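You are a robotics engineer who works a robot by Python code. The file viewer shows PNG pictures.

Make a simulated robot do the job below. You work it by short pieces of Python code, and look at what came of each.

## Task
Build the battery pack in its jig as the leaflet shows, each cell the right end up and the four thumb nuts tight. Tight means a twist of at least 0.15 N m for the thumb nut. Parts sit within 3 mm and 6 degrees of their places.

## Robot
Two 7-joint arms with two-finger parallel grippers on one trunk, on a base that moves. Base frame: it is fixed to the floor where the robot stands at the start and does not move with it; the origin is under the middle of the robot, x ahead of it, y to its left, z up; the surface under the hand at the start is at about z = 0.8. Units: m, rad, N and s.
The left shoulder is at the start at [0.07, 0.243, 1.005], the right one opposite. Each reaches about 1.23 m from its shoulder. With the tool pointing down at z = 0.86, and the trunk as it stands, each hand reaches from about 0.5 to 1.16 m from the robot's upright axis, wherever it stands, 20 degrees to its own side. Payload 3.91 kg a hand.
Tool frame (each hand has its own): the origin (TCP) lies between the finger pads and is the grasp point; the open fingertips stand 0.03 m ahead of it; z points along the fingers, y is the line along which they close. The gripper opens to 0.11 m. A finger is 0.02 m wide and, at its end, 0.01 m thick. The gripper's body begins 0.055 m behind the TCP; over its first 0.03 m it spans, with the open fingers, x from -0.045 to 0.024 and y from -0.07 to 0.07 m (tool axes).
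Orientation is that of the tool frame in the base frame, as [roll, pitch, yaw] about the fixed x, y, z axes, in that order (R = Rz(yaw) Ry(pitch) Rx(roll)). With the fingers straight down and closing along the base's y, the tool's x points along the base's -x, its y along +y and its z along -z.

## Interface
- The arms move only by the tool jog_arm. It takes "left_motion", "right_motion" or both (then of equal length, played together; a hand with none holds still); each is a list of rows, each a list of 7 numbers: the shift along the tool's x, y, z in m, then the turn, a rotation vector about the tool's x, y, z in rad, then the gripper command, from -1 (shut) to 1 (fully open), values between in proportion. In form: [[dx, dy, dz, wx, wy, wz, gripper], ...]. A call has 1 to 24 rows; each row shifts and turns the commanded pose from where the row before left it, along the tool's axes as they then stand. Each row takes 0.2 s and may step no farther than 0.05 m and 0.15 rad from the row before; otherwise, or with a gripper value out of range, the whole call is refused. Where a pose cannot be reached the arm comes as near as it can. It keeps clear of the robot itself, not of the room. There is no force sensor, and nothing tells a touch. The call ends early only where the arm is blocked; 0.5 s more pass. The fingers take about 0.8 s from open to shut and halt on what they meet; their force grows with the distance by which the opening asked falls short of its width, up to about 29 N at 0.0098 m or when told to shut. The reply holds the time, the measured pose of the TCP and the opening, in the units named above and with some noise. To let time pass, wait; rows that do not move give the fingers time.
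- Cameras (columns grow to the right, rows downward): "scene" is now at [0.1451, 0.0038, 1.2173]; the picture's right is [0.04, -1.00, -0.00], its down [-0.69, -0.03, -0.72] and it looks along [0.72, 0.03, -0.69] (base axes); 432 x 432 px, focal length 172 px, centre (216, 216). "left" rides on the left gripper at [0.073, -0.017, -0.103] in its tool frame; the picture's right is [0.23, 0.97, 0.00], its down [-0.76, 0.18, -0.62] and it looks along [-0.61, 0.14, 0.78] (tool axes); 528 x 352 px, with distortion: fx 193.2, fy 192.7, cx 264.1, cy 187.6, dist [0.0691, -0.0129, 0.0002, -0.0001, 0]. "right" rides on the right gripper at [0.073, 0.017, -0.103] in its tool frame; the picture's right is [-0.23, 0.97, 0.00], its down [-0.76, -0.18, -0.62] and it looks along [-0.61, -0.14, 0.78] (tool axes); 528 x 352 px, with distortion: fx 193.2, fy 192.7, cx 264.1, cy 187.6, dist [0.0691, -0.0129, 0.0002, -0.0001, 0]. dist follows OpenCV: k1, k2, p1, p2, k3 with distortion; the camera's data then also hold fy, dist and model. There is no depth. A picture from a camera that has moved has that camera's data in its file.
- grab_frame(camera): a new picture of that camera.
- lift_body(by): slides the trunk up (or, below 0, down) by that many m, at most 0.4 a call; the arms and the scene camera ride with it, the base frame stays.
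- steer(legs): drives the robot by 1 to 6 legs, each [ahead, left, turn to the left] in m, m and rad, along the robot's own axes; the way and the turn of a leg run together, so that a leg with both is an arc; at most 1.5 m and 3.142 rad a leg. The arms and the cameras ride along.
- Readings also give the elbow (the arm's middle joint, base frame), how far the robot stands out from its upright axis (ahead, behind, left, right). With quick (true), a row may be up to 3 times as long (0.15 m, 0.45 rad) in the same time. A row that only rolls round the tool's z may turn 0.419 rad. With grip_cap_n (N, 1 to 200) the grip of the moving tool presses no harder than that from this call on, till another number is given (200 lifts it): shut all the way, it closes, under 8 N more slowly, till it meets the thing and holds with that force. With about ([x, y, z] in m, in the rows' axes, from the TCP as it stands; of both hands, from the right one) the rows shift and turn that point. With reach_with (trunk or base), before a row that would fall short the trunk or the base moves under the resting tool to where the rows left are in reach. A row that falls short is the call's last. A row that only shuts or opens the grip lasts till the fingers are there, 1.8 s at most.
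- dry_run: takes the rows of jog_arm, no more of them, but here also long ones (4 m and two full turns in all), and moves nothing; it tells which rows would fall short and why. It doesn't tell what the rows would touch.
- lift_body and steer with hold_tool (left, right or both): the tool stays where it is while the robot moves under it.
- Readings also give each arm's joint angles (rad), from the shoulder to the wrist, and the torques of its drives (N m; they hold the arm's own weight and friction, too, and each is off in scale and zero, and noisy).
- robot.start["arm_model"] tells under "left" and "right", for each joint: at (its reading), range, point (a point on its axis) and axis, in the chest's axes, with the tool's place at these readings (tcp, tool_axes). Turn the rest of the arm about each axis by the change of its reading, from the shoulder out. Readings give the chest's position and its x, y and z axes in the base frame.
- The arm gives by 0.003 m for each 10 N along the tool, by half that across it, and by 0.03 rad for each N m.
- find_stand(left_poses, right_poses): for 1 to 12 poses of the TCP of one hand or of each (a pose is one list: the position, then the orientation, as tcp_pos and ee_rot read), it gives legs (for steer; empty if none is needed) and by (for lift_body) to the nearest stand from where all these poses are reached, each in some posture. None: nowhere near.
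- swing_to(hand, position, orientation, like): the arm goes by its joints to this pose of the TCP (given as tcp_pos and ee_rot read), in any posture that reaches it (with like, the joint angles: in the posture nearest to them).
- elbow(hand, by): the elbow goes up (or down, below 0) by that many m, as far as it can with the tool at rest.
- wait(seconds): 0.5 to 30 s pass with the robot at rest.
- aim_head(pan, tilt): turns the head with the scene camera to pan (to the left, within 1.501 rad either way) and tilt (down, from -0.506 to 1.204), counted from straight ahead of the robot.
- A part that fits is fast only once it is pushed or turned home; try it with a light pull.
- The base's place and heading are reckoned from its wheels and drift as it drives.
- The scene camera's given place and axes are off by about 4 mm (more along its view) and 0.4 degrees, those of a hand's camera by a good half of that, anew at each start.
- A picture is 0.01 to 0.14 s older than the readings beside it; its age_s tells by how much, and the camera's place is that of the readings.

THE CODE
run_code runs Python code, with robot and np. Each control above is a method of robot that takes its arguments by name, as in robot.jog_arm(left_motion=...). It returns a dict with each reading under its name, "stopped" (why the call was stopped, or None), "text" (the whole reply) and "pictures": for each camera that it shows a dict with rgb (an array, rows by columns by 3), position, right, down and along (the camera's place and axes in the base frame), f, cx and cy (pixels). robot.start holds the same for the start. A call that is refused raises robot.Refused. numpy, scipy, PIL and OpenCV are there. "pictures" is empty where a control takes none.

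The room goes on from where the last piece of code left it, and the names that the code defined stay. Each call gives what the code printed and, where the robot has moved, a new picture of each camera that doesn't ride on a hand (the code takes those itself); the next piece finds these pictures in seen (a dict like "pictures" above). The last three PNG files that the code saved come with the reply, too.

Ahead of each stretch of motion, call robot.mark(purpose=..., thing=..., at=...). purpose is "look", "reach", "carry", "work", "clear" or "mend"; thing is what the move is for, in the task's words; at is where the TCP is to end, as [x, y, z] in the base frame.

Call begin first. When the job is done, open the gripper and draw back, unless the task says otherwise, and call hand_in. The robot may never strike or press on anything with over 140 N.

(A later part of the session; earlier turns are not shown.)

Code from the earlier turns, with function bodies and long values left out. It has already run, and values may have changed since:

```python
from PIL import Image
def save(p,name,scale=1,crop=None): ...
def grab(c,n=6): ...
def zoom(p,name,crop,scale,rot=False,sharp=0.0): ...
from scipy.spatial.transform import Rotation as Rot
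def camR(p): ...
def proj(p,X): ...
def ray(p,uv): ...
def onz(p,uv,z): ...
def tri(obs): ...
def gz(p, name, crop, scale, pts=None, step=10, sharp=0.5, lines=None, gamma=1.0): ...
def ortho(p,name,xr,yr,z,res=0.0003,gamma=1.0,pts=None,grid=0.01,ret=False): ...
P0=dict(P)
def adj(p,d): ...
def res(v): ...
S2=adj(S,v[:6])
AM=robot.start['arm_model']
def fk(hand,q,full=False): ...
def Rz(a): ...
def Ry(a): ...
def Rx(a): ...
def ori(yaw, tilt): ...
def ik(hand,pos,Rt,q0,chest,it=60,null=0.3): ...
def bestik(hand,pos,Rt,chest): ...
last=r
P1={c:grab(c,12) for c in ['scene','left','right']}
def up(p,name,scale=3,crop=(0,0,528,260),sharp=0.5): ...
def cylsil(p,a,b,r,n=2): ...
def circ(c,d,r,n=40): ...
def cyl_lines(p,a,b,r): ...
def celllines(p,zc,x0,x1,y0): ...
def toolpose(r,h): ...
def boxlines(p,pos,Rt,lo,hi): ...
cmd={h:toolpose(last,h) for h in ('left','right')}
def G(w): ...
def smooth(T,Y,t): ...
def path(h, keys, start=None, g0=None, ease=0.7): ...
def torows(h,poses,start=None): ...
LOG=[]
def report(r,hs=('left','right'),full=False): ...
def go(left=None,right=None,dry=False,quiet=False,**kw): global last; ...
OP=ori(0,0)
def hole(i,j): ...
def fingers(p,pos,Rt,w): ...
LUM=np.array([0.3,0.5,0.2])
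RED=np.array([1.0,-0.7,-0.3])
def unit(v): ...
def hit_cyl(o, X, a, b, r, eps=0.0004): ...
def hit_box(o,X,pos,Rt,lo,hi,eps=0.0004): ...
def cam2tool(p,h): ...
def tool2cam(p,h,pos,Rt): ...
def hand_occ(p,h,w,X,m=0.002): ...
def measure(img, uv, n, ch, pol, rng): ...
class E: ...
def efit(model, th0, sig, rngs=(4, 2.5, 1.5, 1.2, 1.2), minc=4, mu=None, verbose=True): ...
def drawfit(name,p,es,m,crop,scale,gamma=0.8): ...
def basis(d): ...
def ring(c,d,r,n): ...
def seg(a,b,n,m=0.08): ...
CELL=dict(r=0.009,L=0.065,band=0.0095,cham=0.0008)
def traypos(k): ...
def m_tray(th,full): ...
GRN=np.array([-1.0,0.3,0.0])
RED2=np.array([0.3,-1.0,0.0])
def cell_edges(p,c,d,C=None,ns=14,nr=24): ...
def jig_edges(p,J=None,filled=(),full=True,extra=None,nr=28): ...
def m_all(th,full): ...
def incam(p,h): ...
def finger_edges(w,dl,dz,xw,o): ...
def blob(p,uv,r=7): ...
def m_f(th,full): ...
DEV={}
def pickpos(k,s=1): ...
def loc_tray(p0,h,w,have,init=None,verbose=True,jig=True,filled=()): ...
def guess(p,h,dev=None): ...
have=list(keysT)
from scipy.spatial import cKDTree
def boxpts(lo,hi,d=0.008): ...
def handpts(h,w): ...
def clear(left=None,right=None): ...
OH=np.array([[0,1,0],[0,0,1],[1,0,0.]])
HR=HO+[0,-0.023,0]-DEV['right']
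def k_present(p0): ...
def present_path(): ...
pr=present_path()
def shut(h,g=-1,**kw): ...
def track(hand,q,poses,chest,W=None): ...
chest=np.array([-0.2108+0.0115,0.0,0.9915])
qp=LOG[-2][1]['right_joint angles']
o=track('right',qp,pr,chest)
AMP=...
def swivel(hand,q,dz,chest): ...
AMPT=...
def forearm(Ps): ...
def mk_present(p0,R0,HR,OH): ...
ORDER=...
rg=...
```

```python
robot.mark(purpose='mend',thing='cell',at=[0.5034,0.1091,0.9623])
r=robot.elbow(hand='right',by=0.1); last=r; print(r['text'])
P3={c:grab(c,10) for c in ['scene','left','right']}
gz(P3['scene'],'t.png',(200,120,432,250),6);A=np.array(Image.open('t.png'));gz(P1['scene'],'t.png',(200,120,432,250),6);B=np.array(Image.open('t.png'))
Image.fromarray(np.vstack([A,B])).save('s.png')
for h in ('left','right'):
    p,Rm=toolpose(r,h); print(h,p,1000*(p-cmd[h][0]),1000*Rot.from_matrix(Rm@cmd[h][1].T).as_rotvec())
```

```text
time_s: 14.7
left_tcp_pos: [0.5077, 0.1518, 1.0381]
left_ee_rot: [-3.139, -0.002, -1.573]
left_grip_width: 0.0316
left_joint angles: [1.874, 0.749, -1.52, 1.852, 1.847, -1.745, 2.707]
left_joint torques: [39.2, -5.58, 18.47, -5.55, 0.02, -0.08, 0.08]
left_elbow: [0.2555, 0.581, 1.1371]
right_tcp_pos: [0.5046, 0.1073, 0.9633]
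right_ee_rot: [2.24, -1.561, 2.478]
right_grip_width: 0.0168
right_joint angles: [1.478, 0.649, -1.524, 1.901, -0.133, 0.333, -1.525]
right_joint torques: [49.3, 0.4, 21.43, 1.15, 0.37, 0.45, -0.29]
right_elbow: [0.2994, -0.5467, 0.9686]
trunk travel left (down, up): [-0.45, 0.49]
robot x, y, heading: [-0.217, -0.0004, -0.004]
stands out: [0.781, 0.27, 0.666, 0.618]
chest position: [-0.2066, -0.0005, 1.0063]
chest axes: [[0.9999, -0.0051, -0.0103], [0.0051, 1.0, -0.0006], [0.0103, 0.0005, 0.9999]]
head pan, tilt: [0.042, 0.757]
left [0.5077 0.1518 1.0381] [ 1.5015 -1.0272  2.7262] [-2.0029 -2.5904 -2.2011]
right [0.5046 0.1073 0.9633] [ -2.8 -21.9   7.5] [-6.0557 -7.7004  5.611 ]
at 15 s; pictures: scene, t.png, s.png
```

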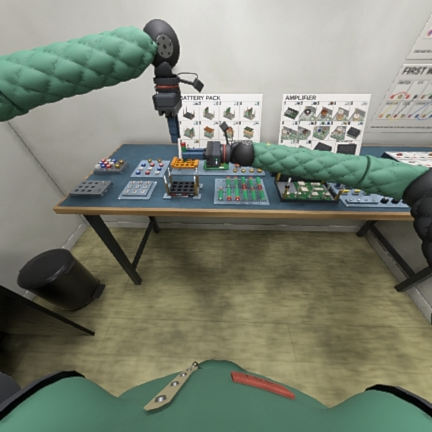

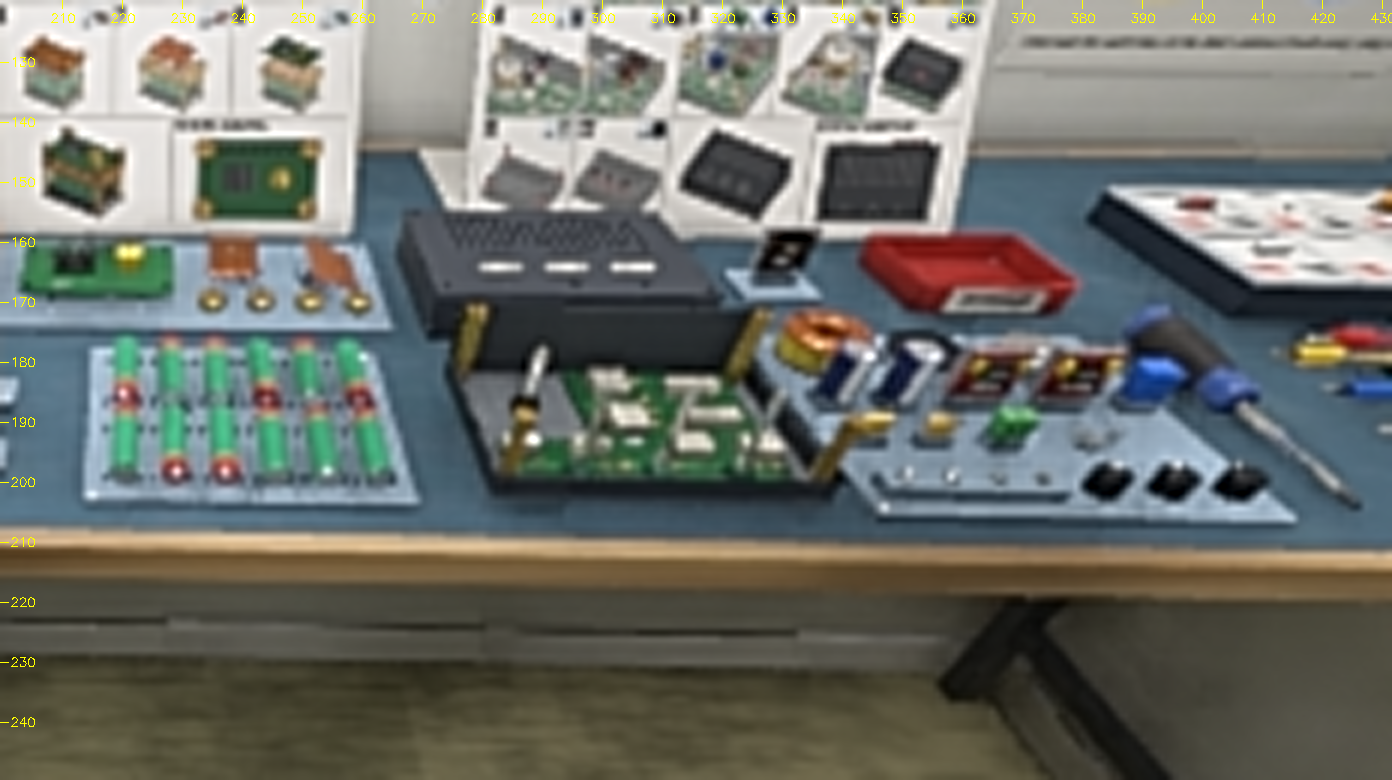

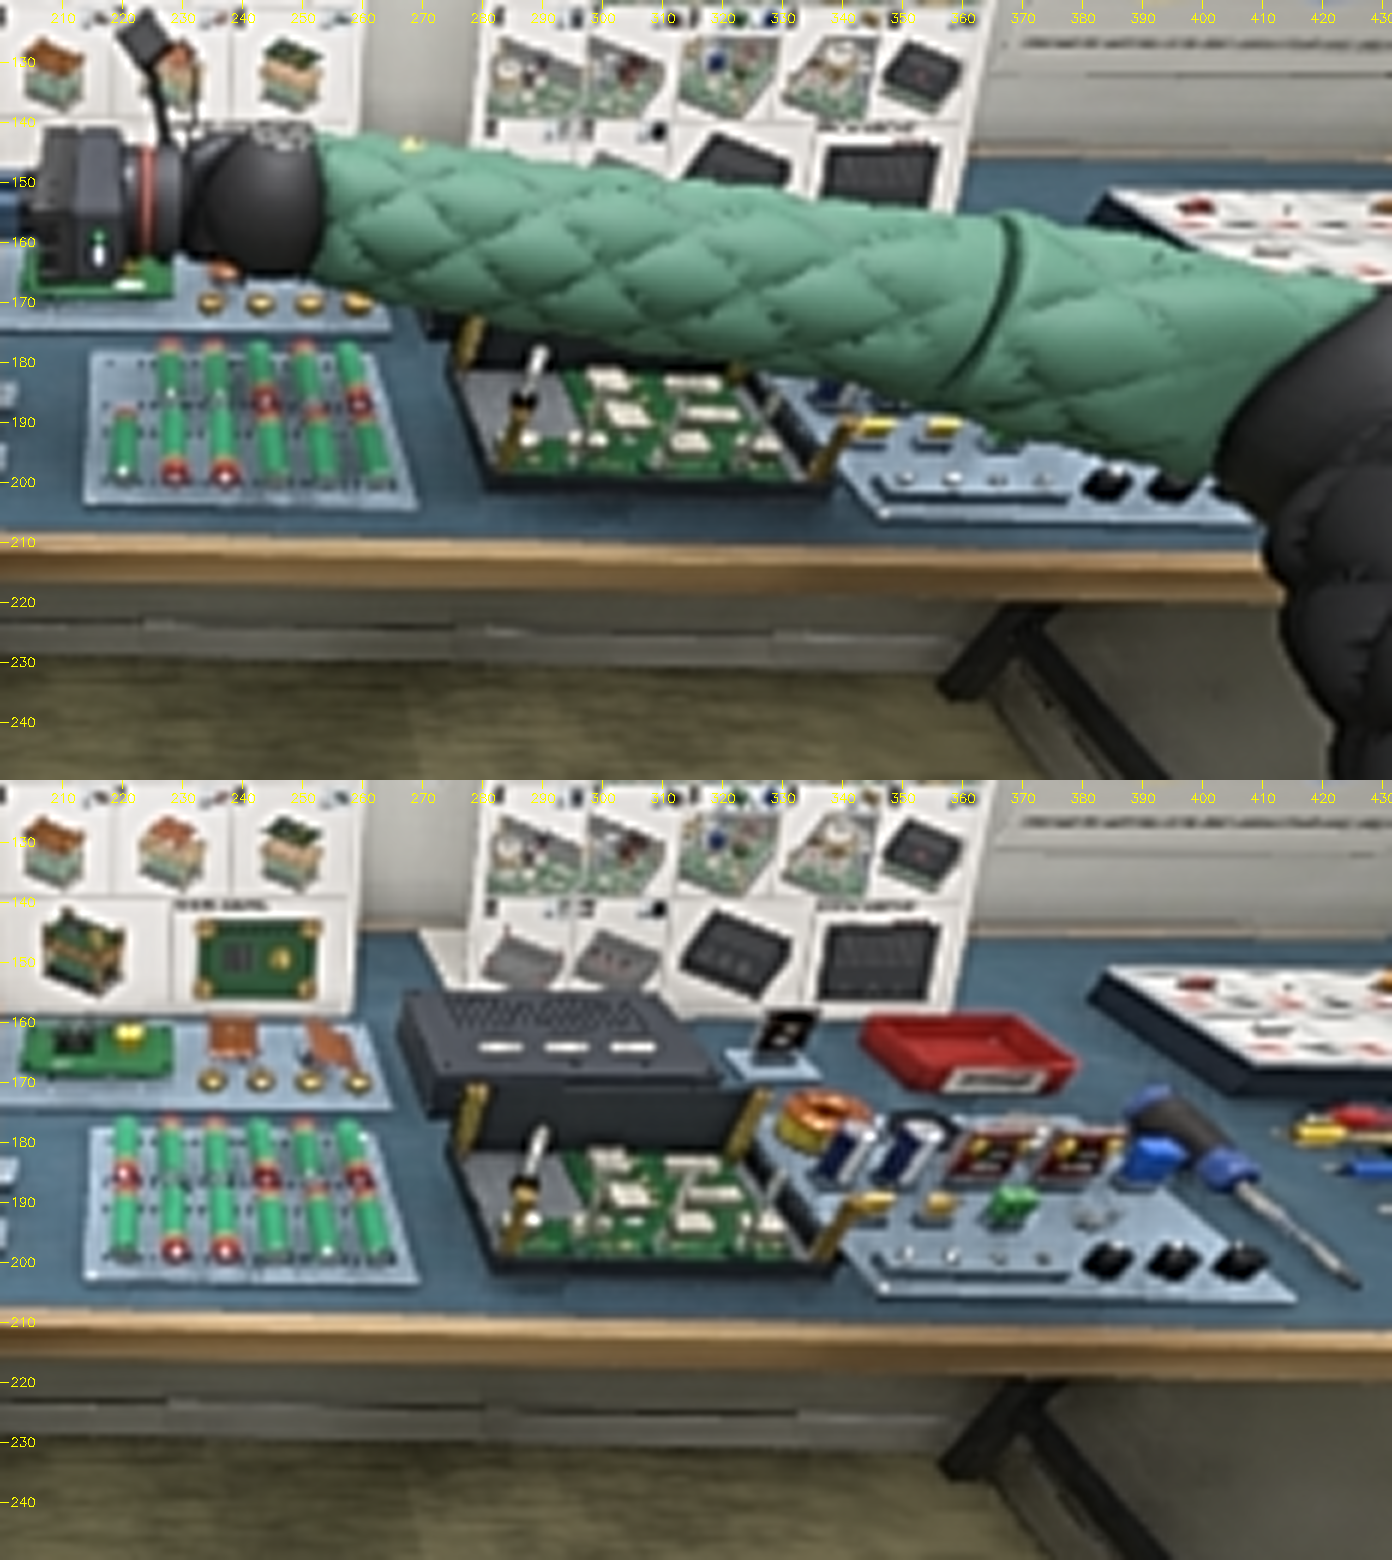

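```python
cmd['right']=toolpose(last,'right')
CELL.update(r=0.0087,rt=0.0035,rm=0.0074)
def cell_edges2(p,c,d,C=None,ns=16,nr=32):
    C=C or CELL;r=C['r'];Lc=C['L'];c=np.asarray(c,float);d=unit(d);es=[];o=p['position']
    g0=c-d*(Lc/2-0.003);g1=c+d*(Lc/2-C['band']-0.002)
    for S_ in cylsil(p,g0,g1,r,ns): es.append(E(S_,d,unit(g0-S_[0]),GRN,tag='side'))
    g0=c+d*(Lc/2-0.0035);g1=c+d*(Lc/2-C['band']+0.002)
    for S_ in cylsil(p,g0,g1,r,3): es.append(E(S_,d,unit(g0-S_[0]),RED2,tag='rside'))
    X,T,O=ring(c+d*(Lc/2-C['band']),d,r,nr); es.append(E(X,T,d,RED,vis=(unit(o-X)*O).sum(1)>0.15,tag='band'))
    top=(o-c)@d>0
    X,T,O=ring(c-d*(Lc/2-0.0004),d,r-0.0003,nr); f=(unit(o-X)*O).sum(1)
    es.append(E(X,T,d if top else -O,GRN,vis=(f>0.1) if top else (f<-0.1)&False,tag='minus'))
    X,T,O=ring(c-d*(Lc/2),d,C['rm'],nr); es.append(E(X,T,O,GRN,vis=np.full(nr,not top),tag='mdisc'))
    X,T,O=ring(c+d*(Lc/2-0.0012),d,r-0.0004,nr); f=(unit(o-X)*O).sum(1)
    es.append(E(X,T,-O if top else -d,RED2,vis=(f<-0.1) if top else (f>0.1),tag='plus'))
    X,T,O=ring(c+d*(Lc/2),d,C['rt'],16); es.append(E(X,T,-O,-RED2,vis=np.full(16,top),tag='term'))
    return es
def axis_from(d0,t):
    d,u,w=basis(d0); return unit(d+t[0]*u+t[1]*w)
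def fit_cell(pt,h,w,c0,d0,sig=(0.002,0.002,0.002,0.02,0.02),rngs=(5,3,2,1.5,1.2),occ=None,free_r=False,name=None,crop=None,scale=7):
    def m(th,full):
        C=dict(CELL,r=CELL['r']+th[5],rt=CELL['rt']+th[6],rm=CELL['rm']+th[7])
        es=cell_edges2(pt,np.array(c0)+th[:3],axis_from(d0,th[3:5]),C)
        if full:
            for e in es:
                e.vis=e.vis&~hand_occ(pt,h,w+0.002,e.X,m=0.0012)
                if occ: e.vis=e.vis&~occ(e.X)
        return [(pt,es)]
    th,sd,M=efit(m,np.zeros(8),list(sig)+([0.0005,0.0005,0.0005] if free_r else [1e-5,1e-4,1e-4]),rngs=rngs)
    c=np.array(c0)+th[:3];d=axis_from(d0,th[3:5]); print('   cell',np.round(c*1000,2),'axis',np.round(d,3),'sd',np.round(sd[:5]*1000,2),'dr',np.round(th[5:]*1000,2))
    if name: drawfit(name,pt,m(th,True)[0][1],M[0],crop,scale)
    return c,d
def loc_jig(p0,h,w,filled=(),occ=None,name=None,crop=(200,0,340,170),scale=7,rngs=(4,3,2,1.5,1.2),sr=0.004):
    def m(th,full):
        p=adj(p0,th)
        return [(p,jig_edges(p,filled=filled,full=full,extra=lambda X:hand_occ(p,h,w,X)|(occ(p,X) if occ else False)))]
    th,sd,M=efit(m,np.zeros(6),[0.003]*3+[sr]*3,rngs=rngs)
    p=adj(p0,th);pos,Rt=cam2tool(p,h)
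    print('  ',h,'at',pos,'dev',np.round(1000*(pos-cmd[h][0]),2),'mrad',np.round(1000*Rot.from_matrix(Rt@cmd[h][1].T).as_rotvec(),1),'sd',np.round(sd[:3]*1000,2))
    if name: drawfit(name,p,m(th,True)[0][1],M[0],crop,scale)
    return p,pos,Rt
cR,dR=fit_cell(incam(P3['right'],'right'),'right',0.0168,(0.0065,0,0.023),(1,0,0),free_r=True,name='r.png',crop=(200,70,320,210))
pR,RR=toolpose(last,'right');pL,RL=toolpose(last,'left')
c0=RL.T@(pR+RR@cR-pL);d0=RL.T@RR@dR;print(c0,d0)
gz(P3['left'],'l.png',(220,60,320,170),9,lines=cyl_lines(incam(P3['left'],'left'),c0-d0*0.0325,c0+d0*0.0325,0.0087))
```

```text
fit n 75 mad 0.20 {'band': (14, 0.02, 0.1), 'minus': (9, 0.03, 0.15), 'plus': (15, 0.29, 0.29), 'rside': (6, -0.05, 0.06), 'side': (20, -0.14, 0.26), 'term': (11, -0.46, 0.58)}
   cell [ 7.04  0.05 21.65] axis [ 1.     0.007 -0.014] sd [0.32 0.14 0.76 7.8  6.99] dr [ 0.06 -0.3   0.  ]
[0.0227 0.0034 0.0679] [ 0.0102 -0.0015 -0.9999]
at 15 s; pictures: r.png, l.png
```

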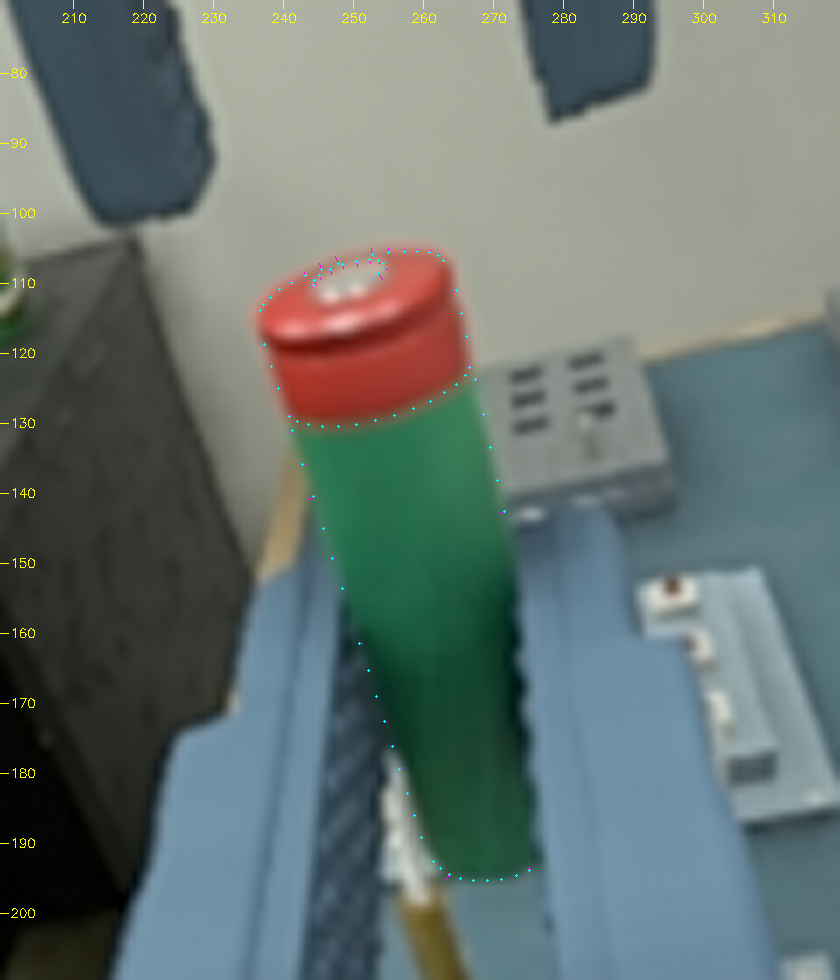

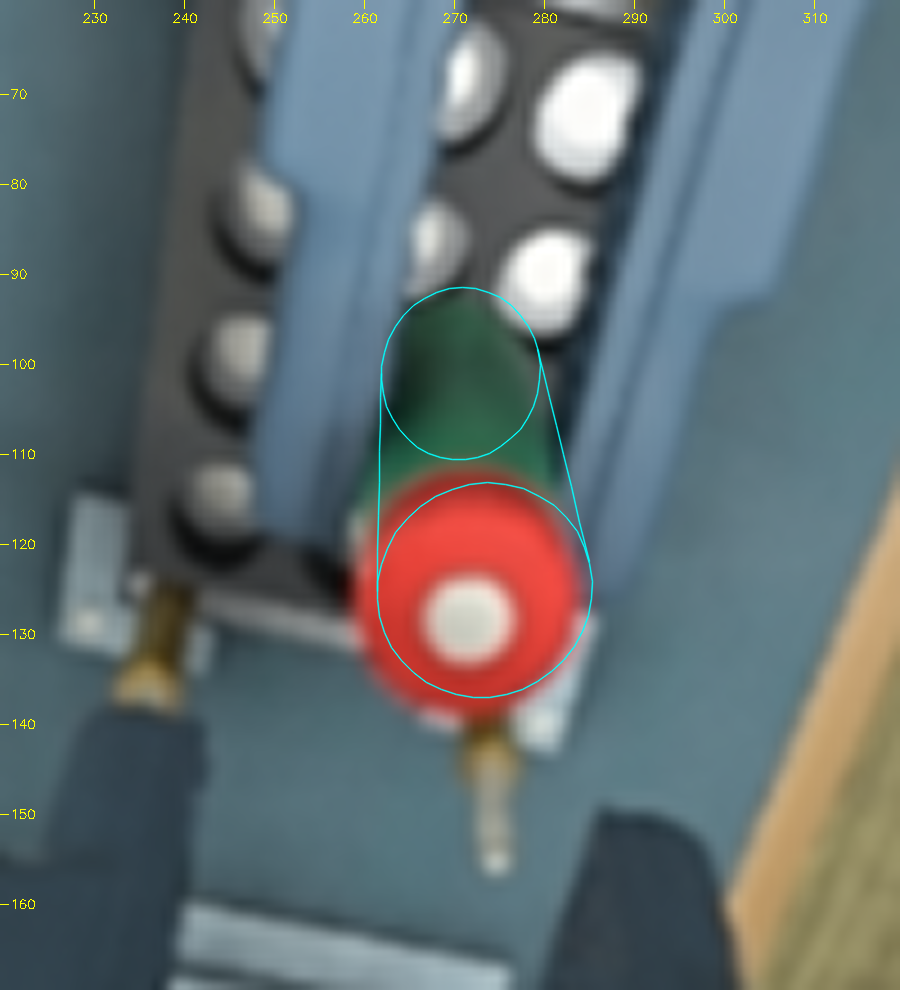

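```python
import itertools
def box_sil(o,pos,Rt,lo,hi,n=8,use=None,ch=LUM,tag='box',pol=0,w=1.0,m=0.12,allvis=False):
    oo=Rt.T@(o-pos);es=[];B=(np.array(lo),np.array(hi))
    for ax in range(3):
        i,j=[k for k in range(3) if k!=ax]
        for a,b in itertools.product((0,1),(0,1)):
            if use and not use(ax,{i:a,j:b}): continue
            fa=(oo[i]-B[a][i])*(2*a-1)>0; fb=(oo[j]-B[b][j])*(2*b-1)>0
            A=np.zeros(3);A[i]=B[a][i];A[j]=B[b][j];Bq=A.copy();A[ax]=B[0][ax];Bq[ax]=B[1][ax]
            X,T=seg(A,Bq,n,m);O=np.zeros(3);O[i]=1-2*a;O[j]=1-2*b
            es.append(E(pos+X@Rt.T,Rt@T,Rt@O,ch,pol=pol,vis=np.full(n,(fa or fb) if allvis else fa!=fb),tag=tag,w=w))
    return es
def finger_sil(o,pos,Rt,w):
    es=[]
    for s in (1,-1):
        y0=w/2+0.0008;lo=(-0.00975,min(s*y0,s*(y0+0.007)),-0.02);hi=(0.00975,max(s*y0,s*(y0+0.007)),0.03);inner=0 if s>0 else 1
        es+=box_sil(o,pos,Rt,lo,hi,use=lambda ax,f:(f.get(1)==inner and f.get(2,1)==1) or (ax==1 and f.get(2)==1),tag='fing')
    return es
def fit_hand(PP,r,d_sign,wl,wr,show=True,cR0=(0.007,0,0.0225)):
    pR,RR=toolpose(r,'right');pL,RL=toolpose(r,'left');p0=RL.T@(pR-pL);R0=RL.T@RR
    pl=incam(PP['left'],'left');Z=np.zeros(3);I=np.eye(3)
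    def un(th):
        Rr=Rot.from_rotvec(th[3:6]).as_matrix()@R0;pr_=p0+th[:3]
        return pr_,Rr,pr_+Rr@(np.array(cR0)+th[6:9]),Rr@axis_from((d_sign,0,0),th[9:11])
    def m(th,full):
        pr_,Rr,c,d=un(th);prc=tool2cam(PP['right'],'right',pr_,Rr);out=[]
        for p,h,w,po,Ro,wo in ((pl,'left',wl,pr_,Rr,wr),(prc,'right',wr,Z,I,wl)):
            ec=cell_edges2(p,c,d);ef=finger_sil(p['position'],po,Ro,wo)
            if full:
                for e in ec+ef: e.vis=e.vis&~hand_occ(p,h,w+0.002,e.X,m=0.0012)
                for e in ef: e.vis=e.vis&~hit_cyl(p['position'],e.X,c-d*0.034,c+d*0.034,0.0105,eps=-0.03)
                for e in ec:
                    for s in (1,-1): e.vis=e.vis&~hit_box(p['position'],e.X,po,Ro,(-0.011,min(s*wo/2,s*(wo/2+0.014)),-0.06),(0.011,max(s*wo/2,s*(wo/2+0.014)),0.031),eps=-0.003)
            out.append((p,ec+ef))
        return out
    th,sd,M=efit(m,np.zeros(11),[0.002]*3+[0.004]*3+[0.001,0.0003,0.001,0.01,0.005],rngs=(5,3.5,2,1.5,1.2))
    pr_,Rr,c,d=un(th);print('   cell in left',np.round(c*1000,2),np.round(d,3),'in right',np.round(1000*(np.array(cR0)+th[6:9]),2),'adj',np.round(th[:6]*1000,1))
    if show:
        mm=m(th,True);ims=[]
        for k in (0,1): drawfit('t.png',*mm[k],M[k],(200,20,320,210),6);ims.append(np.array(Image.open('t.png')))
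        Image.fromarray(np.hstack(ims)).save('h.png')
    return c,d,pr_,Rr
CELL.update(rt=0.0033)
c,d,pr_,Rr=fit_hand(P3,last,1,0.0316,0.0168)
print(pr_,Rr)
```

```text
fit n 185 mad 0.26 {'band': (22, 0.13, 0.17), 'fing': (63, 0.0, 0.22), 'minus': (11, 0.06, 0.15), 'plus': (24, 0.65, 0.65), 'rside': (12, 0.15, 0.29), 'side': (26, -0.06, 0.26), 'term': (27, 0.21, 0.34)}
   cell in left [20.86  2.65 67.87] [-0.006  0.001 -1.   ] in right [ 6.5  -0.08 22.51] adj [-1.  -0.8 -0.6 -1.2  1.9  2.8]
[0.0434 0.0024 0.0742] [[-0.0059 -0.0051 -1.    ]
 [ 0.004  -1.      0.005 ]
 [-1.     -0.0039  0.0059]]
at 15 s; pictures: t.png, h.png
```

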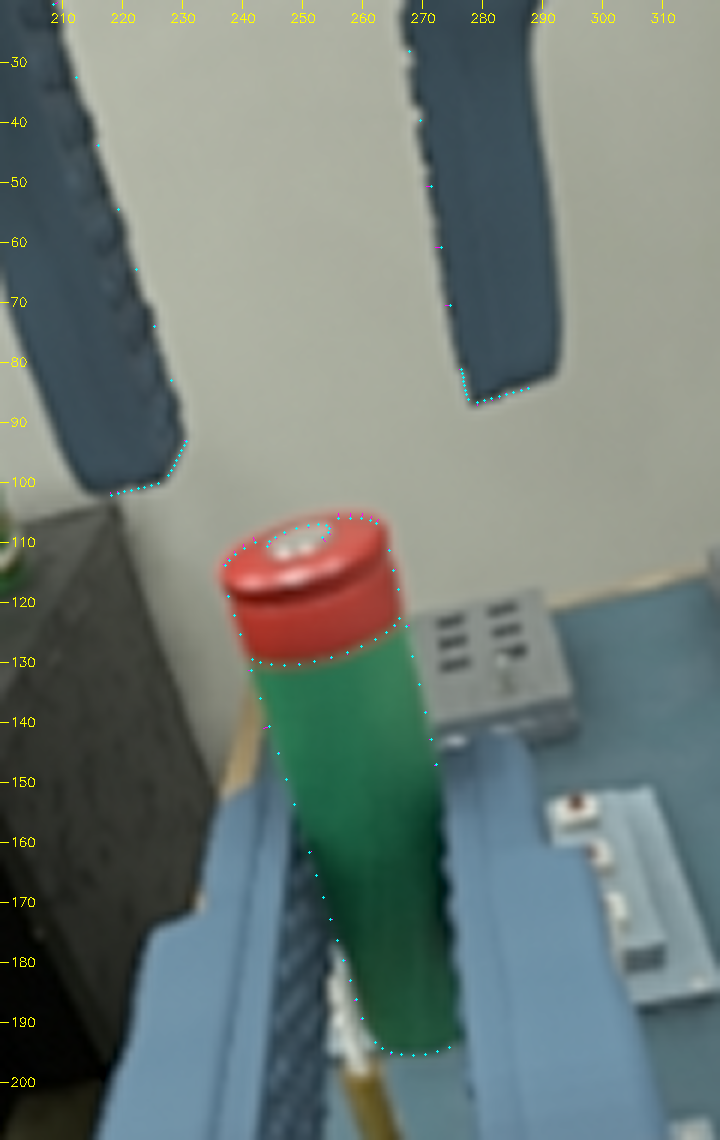

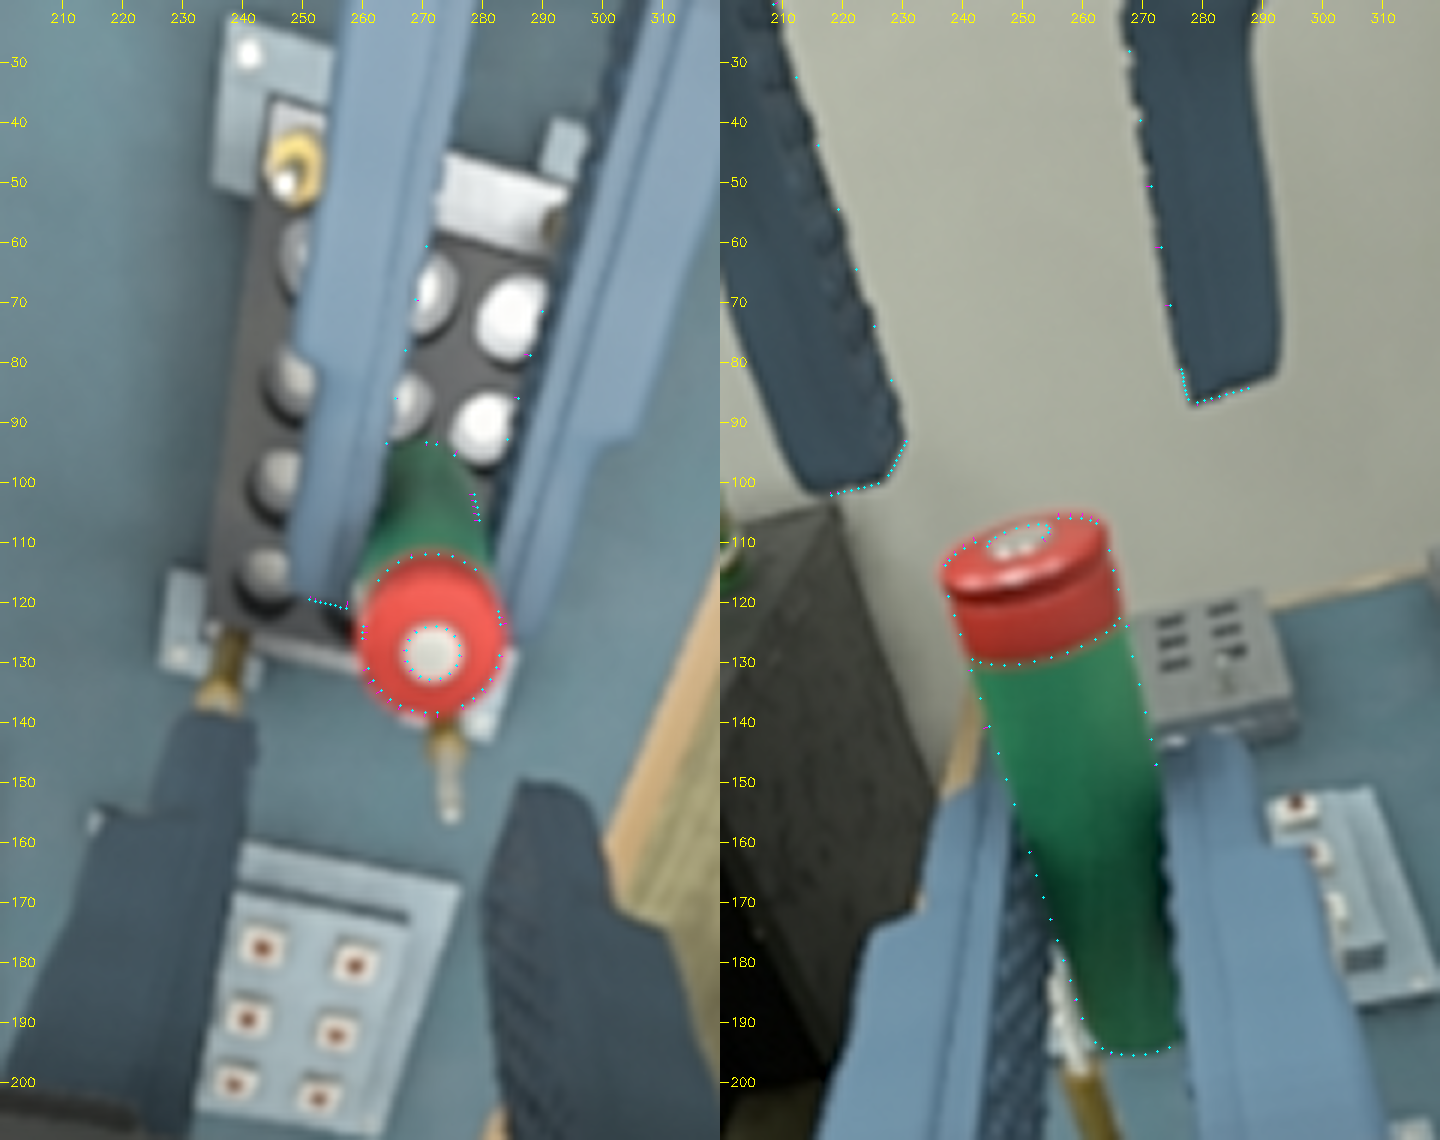

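```python
ZC=0.0529
HR=cmd['right'][0].copy(); 
HL=cmd['left'][0]+cmd['left'][1]@(c-[0,0,ZC]); print(HL,HR)
robot.mark(purpose='reach',thing='cell',at=list(map(float,HL)))
go(left=[(2,HL+[0,0.003,0.011],None,None),(2,HL,None,None)])
P4={h:grab(h,6) for h in ['left','right']}
c,d,pr_,Rr=fit_hand(P4,last,1,0.0316,0.0168)
```

```text
[0.5036 0.132  1.0204] [0.5046 0.1073 0.9633]
t15.9 left [0.5035 0.1292 1.022 ] dev mm [-0.1 -2.8  1.6] mrad [-0.  -2.6 -2.2] w 0.0316 q [ 1.86  0.72 -1.52  1.86  1.83 -1.73  2.74] tau [40.25 -5.32 18.46 -5.17  0.03 -0.01  0.02]
  fit n 187 mad 0.22 {'band': (25, 0.07, 0.14), 'fing': (54, -0.01, 0.18), 'minus': (18, 0.05, 0.11), 'plus': (26, 0.65, 0.65), 'rside': (12, 0.17, 0.17), 'side': (22, 0.08, 0.21), 'term': (30, 0.27, 0.33)}
   cell in left [ 0.38  0.47 52.99] [-0.006 -0.001 -1.   ] in right [ 6.32 -0.16 23.01] adj [ 1.5  0.9  0.3 -1.3  0.5 -0.8]
at 16 s; pictures: scene, t.png, h.png
```

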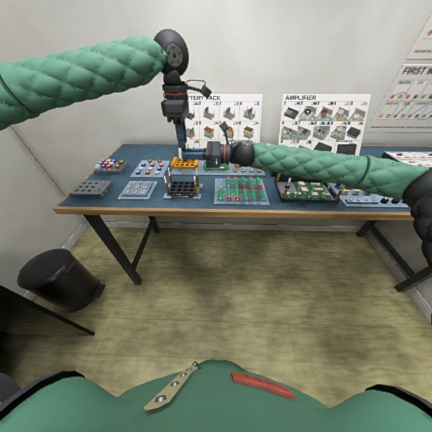

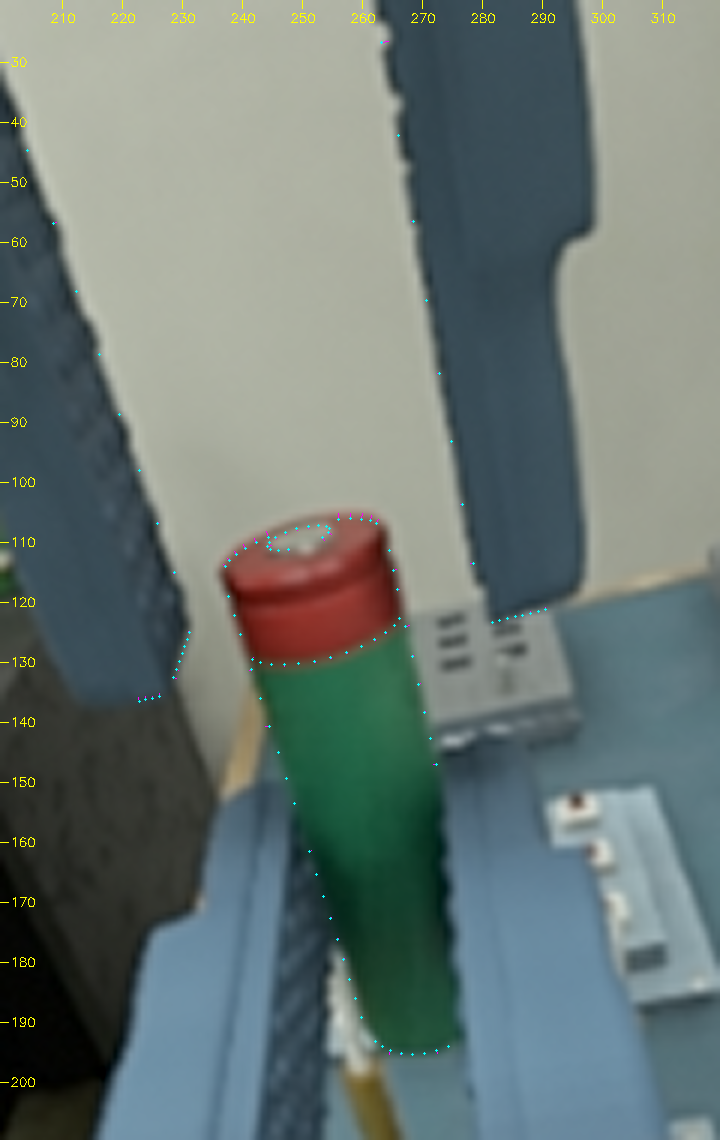

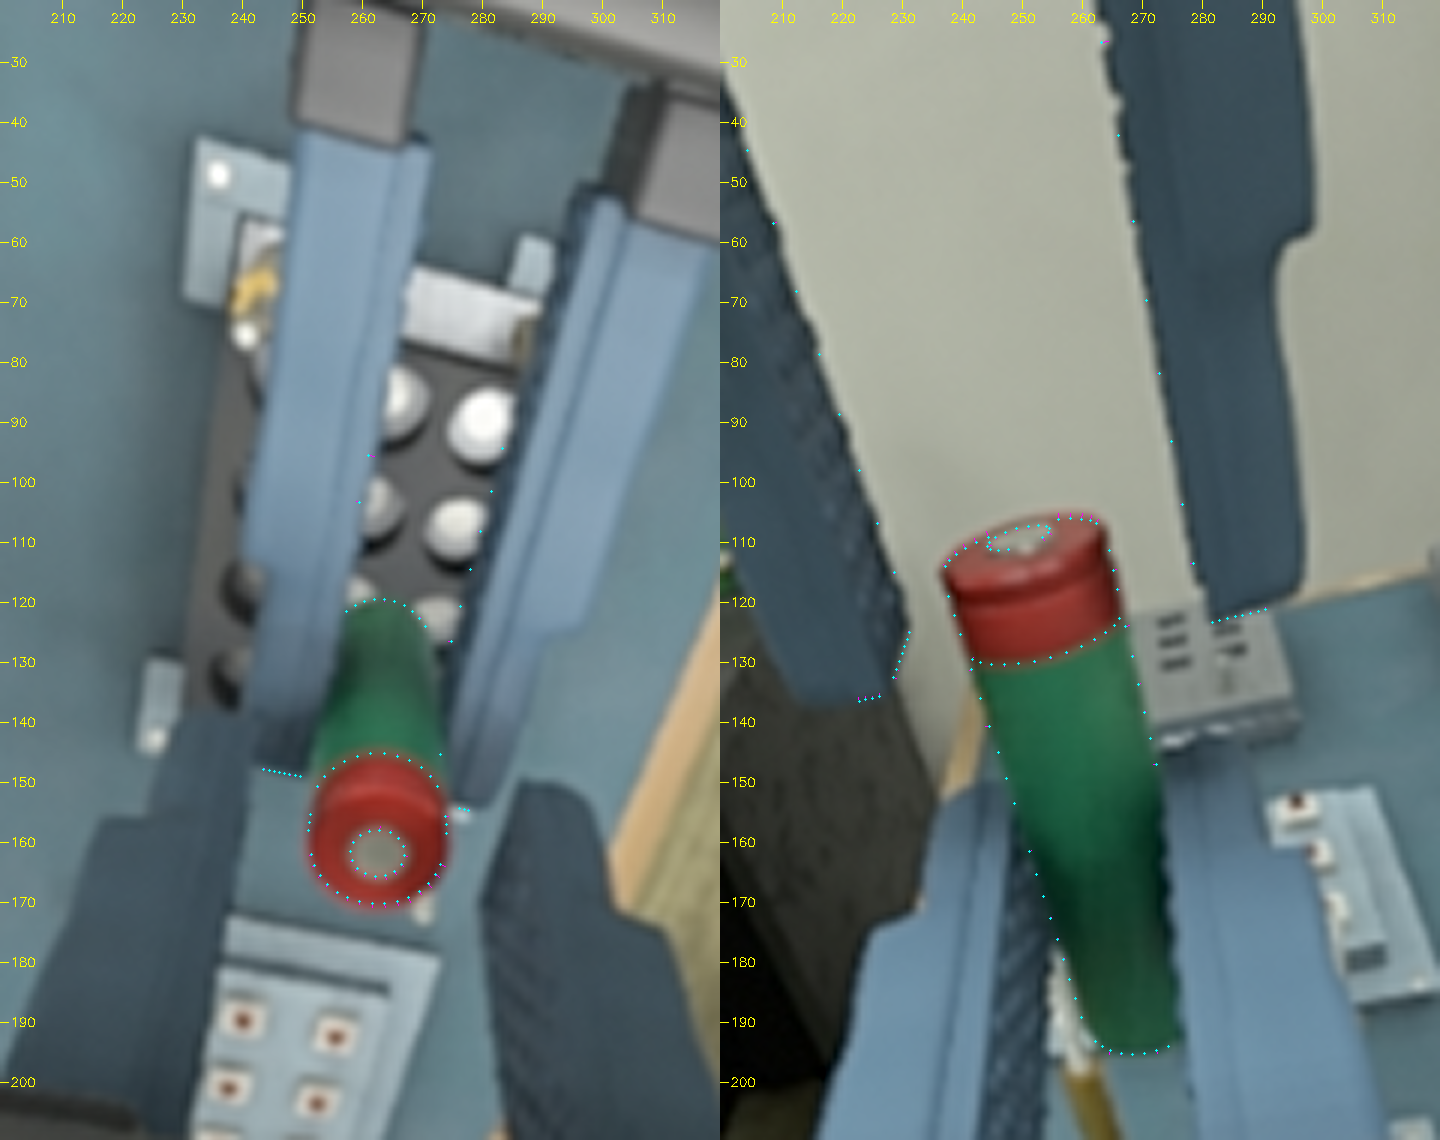

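```python
OHc=cmd['right'][1].copy(); OPc=Rot.from_rotvec([0.003,0.001,-0.002]).as_matrix()@OP
DEV['right']=np.array([-0.0014,-0.002,-0.0013]); DEV['left']=np.array([-0.0015,-0.0028,0.0012])
WP=G(0.0235)
def rot_path(n0,n,n1,R0,R1,roll=0):
    # n0 rows at R0, n rows turning to R1 (plus a roll about the tool's z), n1 rows at R1
    t=np.arange(1,n+1)/n; s=0.3*(3*t**2-2*t**3)+0.7*t
    rv=Rot.from_matrix(R0.T@R1).as_rotvec()
    return [R0]*n0+[R0@Rot.from_rotvec(f*rv).as_matrix() for f in s]+[R1]*n1
def to_cell(k,s=1,hover=0.027):
    p1=pickpos(k,s)-DEV['right'];p0,R0=cmd['right'];e=0 if s>0 else 9
    a=path('right',[(3,p0+[0,-0.04,0],None,None),(9+e,[0.5*(p1[0]+p0[0]),p1[1]+0.12*(p0[1]-p1[1]),p0[2]-0.01],None,None),(7,p1+[0,0,hover+0.02],None,None),(2,p1+[0,0,hover],None,None)])
    Rs=rot_path(2,17+e,2,R0,OPc)
    if s<0: Rs=[Rk@Rz(180*f) for Rk,f in zip(Rs,np.clip((np.arange(len(Rs))-1)/(17+e),0,1))]
    return [(x[0],Rk,WP) for x,Rk in zip(a,Rs)]
def over_hole(ij,gap): return hole(*ij)+[0,0,gap+ZC+0.0325]-DEV['left']
def to_hole(ij,gap=0.004,wait=1):
    p1=over_hole(ij,gap);p0=cmd['left'][0]
    return [(wait,None,None,-1),(5,[p1[0],p1[1],p0[2]-0.02],None,None),(8,p1,None,None)]
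pr=to_cell((0,1)); kl=to_hole((2,0),0.005)
clear(kl,pr)
o=track('right',last['right_joint angles'],pr,chest); print(min(forearm(b) for a,b in o),np.round(o[-1][0],2))
go(kl,pr,dry=True);
```

```text
Lbody [181 179 175 171 166 161 152 140 127 114 101  89  80  75  75  75  75  75  75  75  75]
 Lfing [98 98 99 90 82 76 67 56 43 29 17  7  6  6  6  6  6  6  6  6  6]
 Rbody [ 56  71  81  90  94  95  98 101 106 112 118 126 129 128 117 105  93  81  71  64  60]
 Rfing [54 55 53 51 52 57 64 69 74 80 83 85 85 79 70 60 50 40 32 20 12]
   L-R [ 20  24  46  69  90 104  99  90  82  76  72  69  65  64  63  63  61  56  51  56  60]
0.10927988731297573 [ 2.03  0.51 -2.02  1.92 -1.24  1.25 -1.87]
left 21 max step 0.0174927329791357 0.0
right 21 max step 0.015752816472451373 0.14062539398151905
every row is in reach
at 16 s; pictures: scene
```

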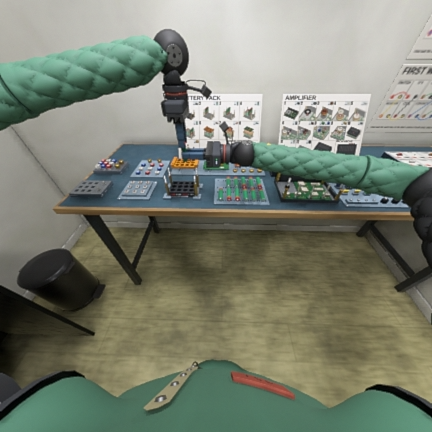

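```python
def handover():
    r=shut('left',quiet=True); assert 0.014<r['left_grip_width']<0.0195,r['left_grip_width']
    r=shut('right',WP,quiet=True); print('handover widths',r['left_grip_width'],r['right_grip_width'])
handover()
robot.mark(purpose='carry',thing='cell',at=list(map(float,over_hole((2,0),0.005))))
go(to_hole((2,0),0.005),to_cell((0,1)))
P5={h:grab(h,12) for h in ['left','right']}
have.remove((1,0))
cL,dL=fit_cell(incam(P5['left'],'left'),'left',0.0168,(0.0004,0,0.053),(-0.006,0,-1),sig=(0.001,0.001,0.0005,0.01,0.01),name='c.png',crop=(230,100,300,185),scale=11)
def cellocc(c,d,h='left'):
    def f(p,X):
        pos,Rt=cam2tool(p,h); return hit_cyl(p['position'],X,pos+Rt@(c-d*0.034),pos+Rt@(c+d*0.034),0.0108)
    return f
pl,pos,Rt=loc_jig(guess(P5['left'],'left'),'left',0.0168,occ=cellocc(cL,dL),name='l.png',crop=(225,10,345,190),scale=7)
bot=pos+Rt@(cL-dL*0.0325*np.sign(-dL[2])); print('bottom - hole',1000*(bot-hole(2,0)),'axis',Rt@dL)
p,posr,Rtr,M,es=loc_tray(guess(P5['right'],'right'),'right',0.0235,have,jig=False)
```

```text
handover widths 0.0166 0.0235
t22.7 left [0.5311 0.1884 0.9173] dev mm [ 1.  -1.1  2.6] mrad [-1.  -1.6 -2.2] w 0.0166 q [ 1.75  0.81 -1.59  1.87  1.71 -1.64  2.64] tau [41.18 -4.76 19.85 -3.67  0.    0.    0.03]
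t22.7 right [ 0.4807 -0.0285  0.8642] dev mm [ 0.4  1.8 -1.8] mrad [ 0.6 -6.  -2.6] w 0.0235 q [ 2.05  0.5  -2.03  1.92 -1.25  1.23 -1.87] tau [48.66 -3.57 19.   -5.46  0.17  0.47 -0.27]
  fit n 65 mad 0.29 {'band': (11, 0.27, 0.28), 'minus': (12, -0.09, 0.2), 'plus': (13, 0.27, 0.27), 'rside': (3, 0.33, 0.33), 'side': (10, -0.59, 0.59), 'term': (16, 0.33, 0.33)}
   cell [ 0.39  0.13 52.73] axis [-0.003 -0.002 -1.   ] sd [0.26 0.2  0.45 5.82 5.79] dr [0.   0.11 0.  ]
  fit n 341 mad 0.16 {'floor': (73, -0.28, 0.28), 'hx': (16, 0.3, 0.3), 'hy': (23, -0.41, 0.47), 'rim': (208, -0.08, 0.11), 'stud': (21, 0.04, 0.16)}
   left at [0.5308 0.1861 0.9168] dev [ 0.71 -3.4   2.07] mrad [ 0.8 -0.8  1.2] sd [0.6  0.47 0.42]
bottom - hole [ 2.0938 -1.0212  6.0458] axis [0.0007 0.0023 1.    ]
  fit n 373 mad 0.25 {'band': (60, 0.06, 0.18), 'minus': (68, 0.03, 0.21), 'plus': (43, 0.25, 0.26), 'rside': (31, -0.05, 0.2), 'side': (171, -0.3, 0.33)}
   right at [ 0.4796 -0.0308  0.8641] dev [-0.73 -0.43 -1.92] mrad [ 2.2 -4.5 -0.6] sd [0.37 0.33 0.32] adj [ 0.2  1.4 -0.9  2.2 -4.5 -0.6]
at 23 s; pictures: scene, c.png, l.png
```

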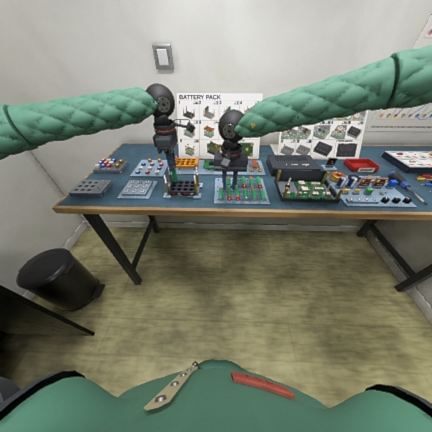

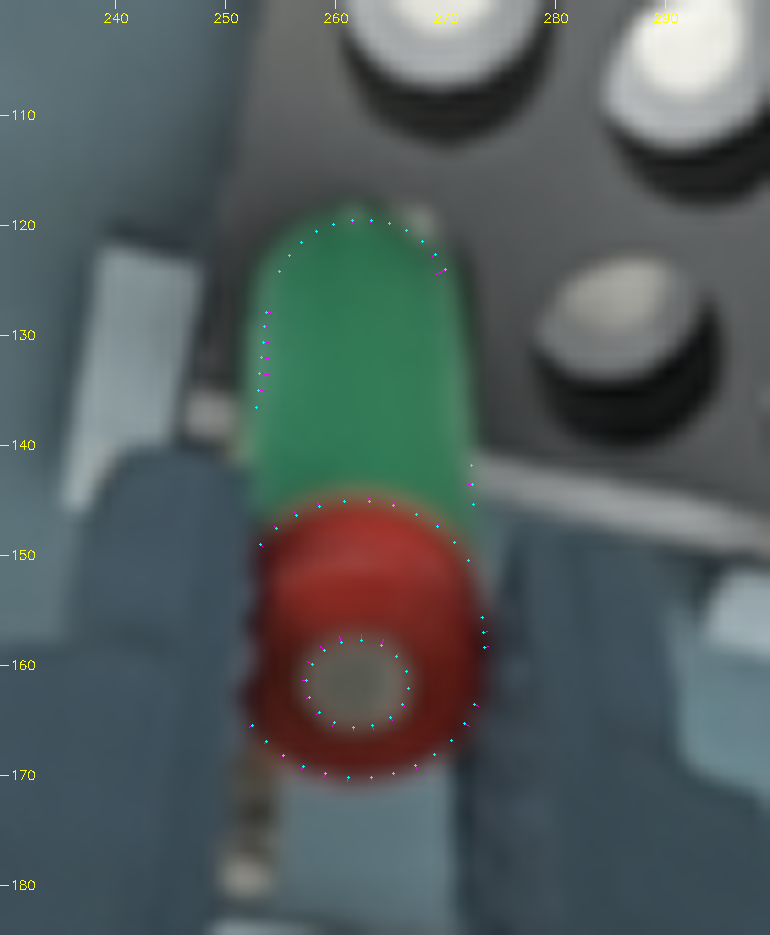

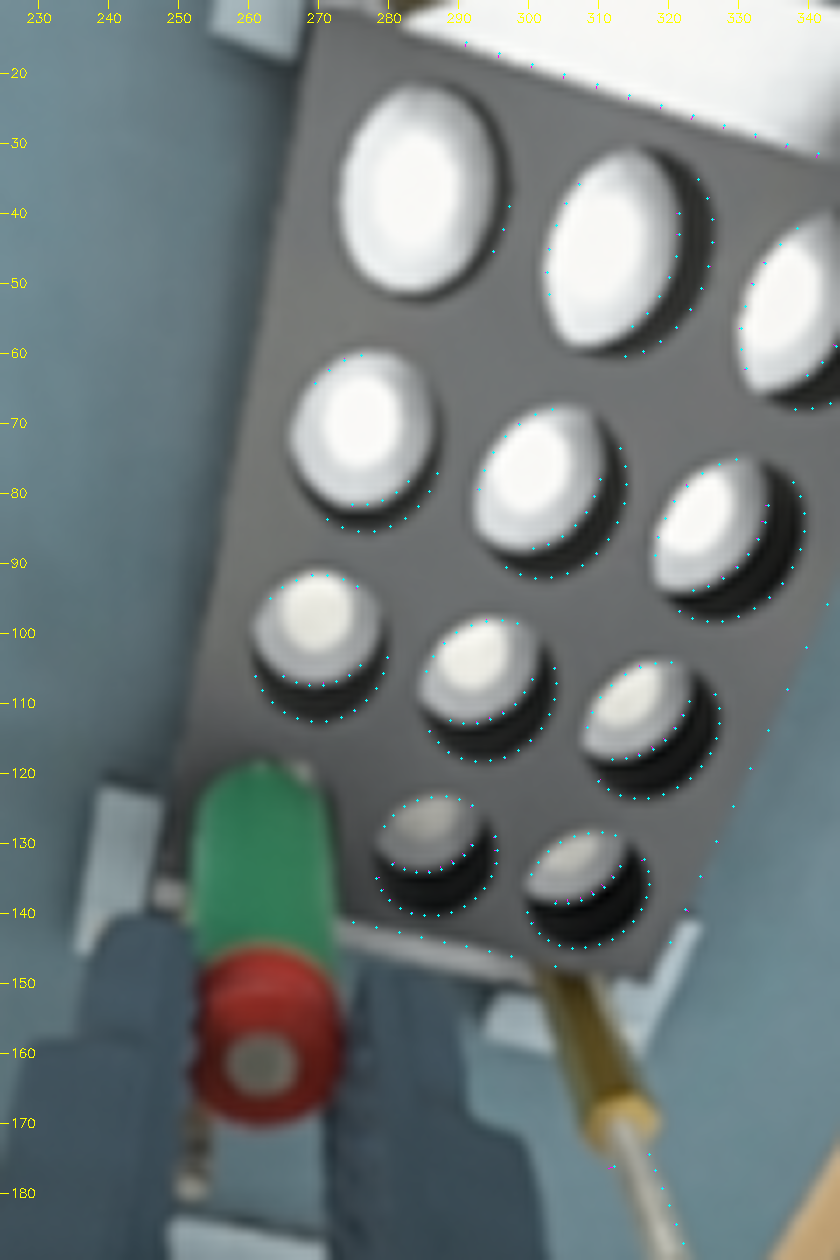

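```python
DEV['right']=posr-cmd['right'][0]
OPc=Rot.from_rotvec([0,0.0025,0]).as_matrix()@OPc
def measure_ins(ij,sgn,filled,c0=None,d0=None,show=True,n=12,rngs=(3,2,1.5,1.2)):
    pa=grab('left',n)
    cL,dL=fit_cell(incam(pa,'left'),'left',0.0168,(0.0004,0,0.053) if c0 is None else c0,(-0.006*sgn,0,-sgn) if d0 is None else d0,sig=(0.001,0.0005,0.0003,0.008,0.005),rngs=(3,2,1.5,1.2),name='t.png' if show else None,crop=(230,100,300,185),scale=12)
    if show: A=np.array(Image.open('t.png'))
    pl,pos,Rt=loc_jig(guess(pa,'left'),'left',0.0168,filled=filled,occ=cellocc(cL,dL),name='t.png' if show else None,crop=(190,15,350,185),scale=6,rngs=rngs)
    if show: Image.fromarray(np.hstack([A,np.array(Image.open('t.png'))])).save('t.png')
    bot=pos+Rt@(cL-dL*0.0325*sgn); e=bot-hole(*ij); print('   bottom - hole',np.round(1000*e,2),'axis',np.round(Rt@dL,4))
    DEV['left']=pos-cmd['left'][0]
    return e,cL,dL,pa,pl
e=bot-hole(2,0); DEV['left']=pos-cmd['left'][0]
t=cmd['left'][0]-e+[0,0.0001,0.0012]
tr=pickpos((0,1))-DEV['right']
go([(2,t+[0,0,0.002],None,None),(2,t,None,None)],[(4,tr,OPc,None)])
e,cL,dL,pa,pl=measure_ins((2,0),1,())
pb=grab('right',6);p,posr,Rtr,M,es=loc_tray(guess(pb,'right'),'right',0.0235,have,jig=False); print(1000*(posr-pickpos((0,1))))
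```

```text
t24.0 left [0.5299 0.1892 0.9116] dev mm [ 1.9 -1.4  1.7] mrad [-1.  -2.6 -2.2] w 0.0166 q [ 1.74  0.82 -1.59  1.88  1.7  -1.63  2.64] tau [40.49 -4.21 20.37 -3.54  0.16 -0.09  0.01]
t24.0 right [ 0.4797 -0.0307  0.8383] dev mm [ 0.   1.2 -1.3] mrad [ 0.6 -8.5 -2.6] w 0.0235 q [ 2.02  0.5  -2.05  1.93 -1.28  1.2  -1.85] tau [48.28 -2.85 18.34 -4.62  0.07  0.35 -0.26]
  fit n 70 mad 0.38 {'band': (11, 0.3, 0.3), 'minus': (12, 0.12, 0.41), 'plus': (13, 0.36, 0.36), 'rside': (3, 0.37, 0.37), 'side': (15, -0.92, 0.92), 'term': (16, 0.32, 0.32)}
   cell [ 0.38  0.   52.87] axis [-0.006  0.002 -1.   ] sd [0.21 0.15 0.29 4.81 4.15] dr [0.   0.12 0.  ]
  fit n 343 mad 0.15 {'floor': (75, -0.31, 0.31), 'hx': (26, 0.18, 0.4), 'hy': (17, -0.57, 0.57), 'rim': (207, -0.08, 0.11), 'stud': (18, -0.07, 0.12)}
   left at [0.5281 0.1868 0.9108] dev [ 0.12 -3.8   0.99] mrad [ 1.8 -0.2  0.8] sd [0.59 0.46 0.39]
   bottom - hole [-0.4  -0.32 -0.03] axis [-0.0021  0.0046  1.    ]
  fit n 280 mad 0.29 {'band': (50, 0.15, 0.2), 'minus': (48, -0.01, 0.16), 'plus': (39, 0.35, 0.35), 'rside': (23, -0.03, 0.22), 'side': (120, -0.34, 0.36)}
   right at [ 0.4796 -0.033   0.838 ] dev [-0.05 -1.15 -1.56] mrad [ 1.3 -3.5 -1.1] sd [0.35 0.3  0.29] adj [ 0.3 -0.8  0.1  1.3 -3.5 -1.1]
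[ 0.6784 -0.7152  0.3604]
at 24 s; pictures: scene, t.png
```

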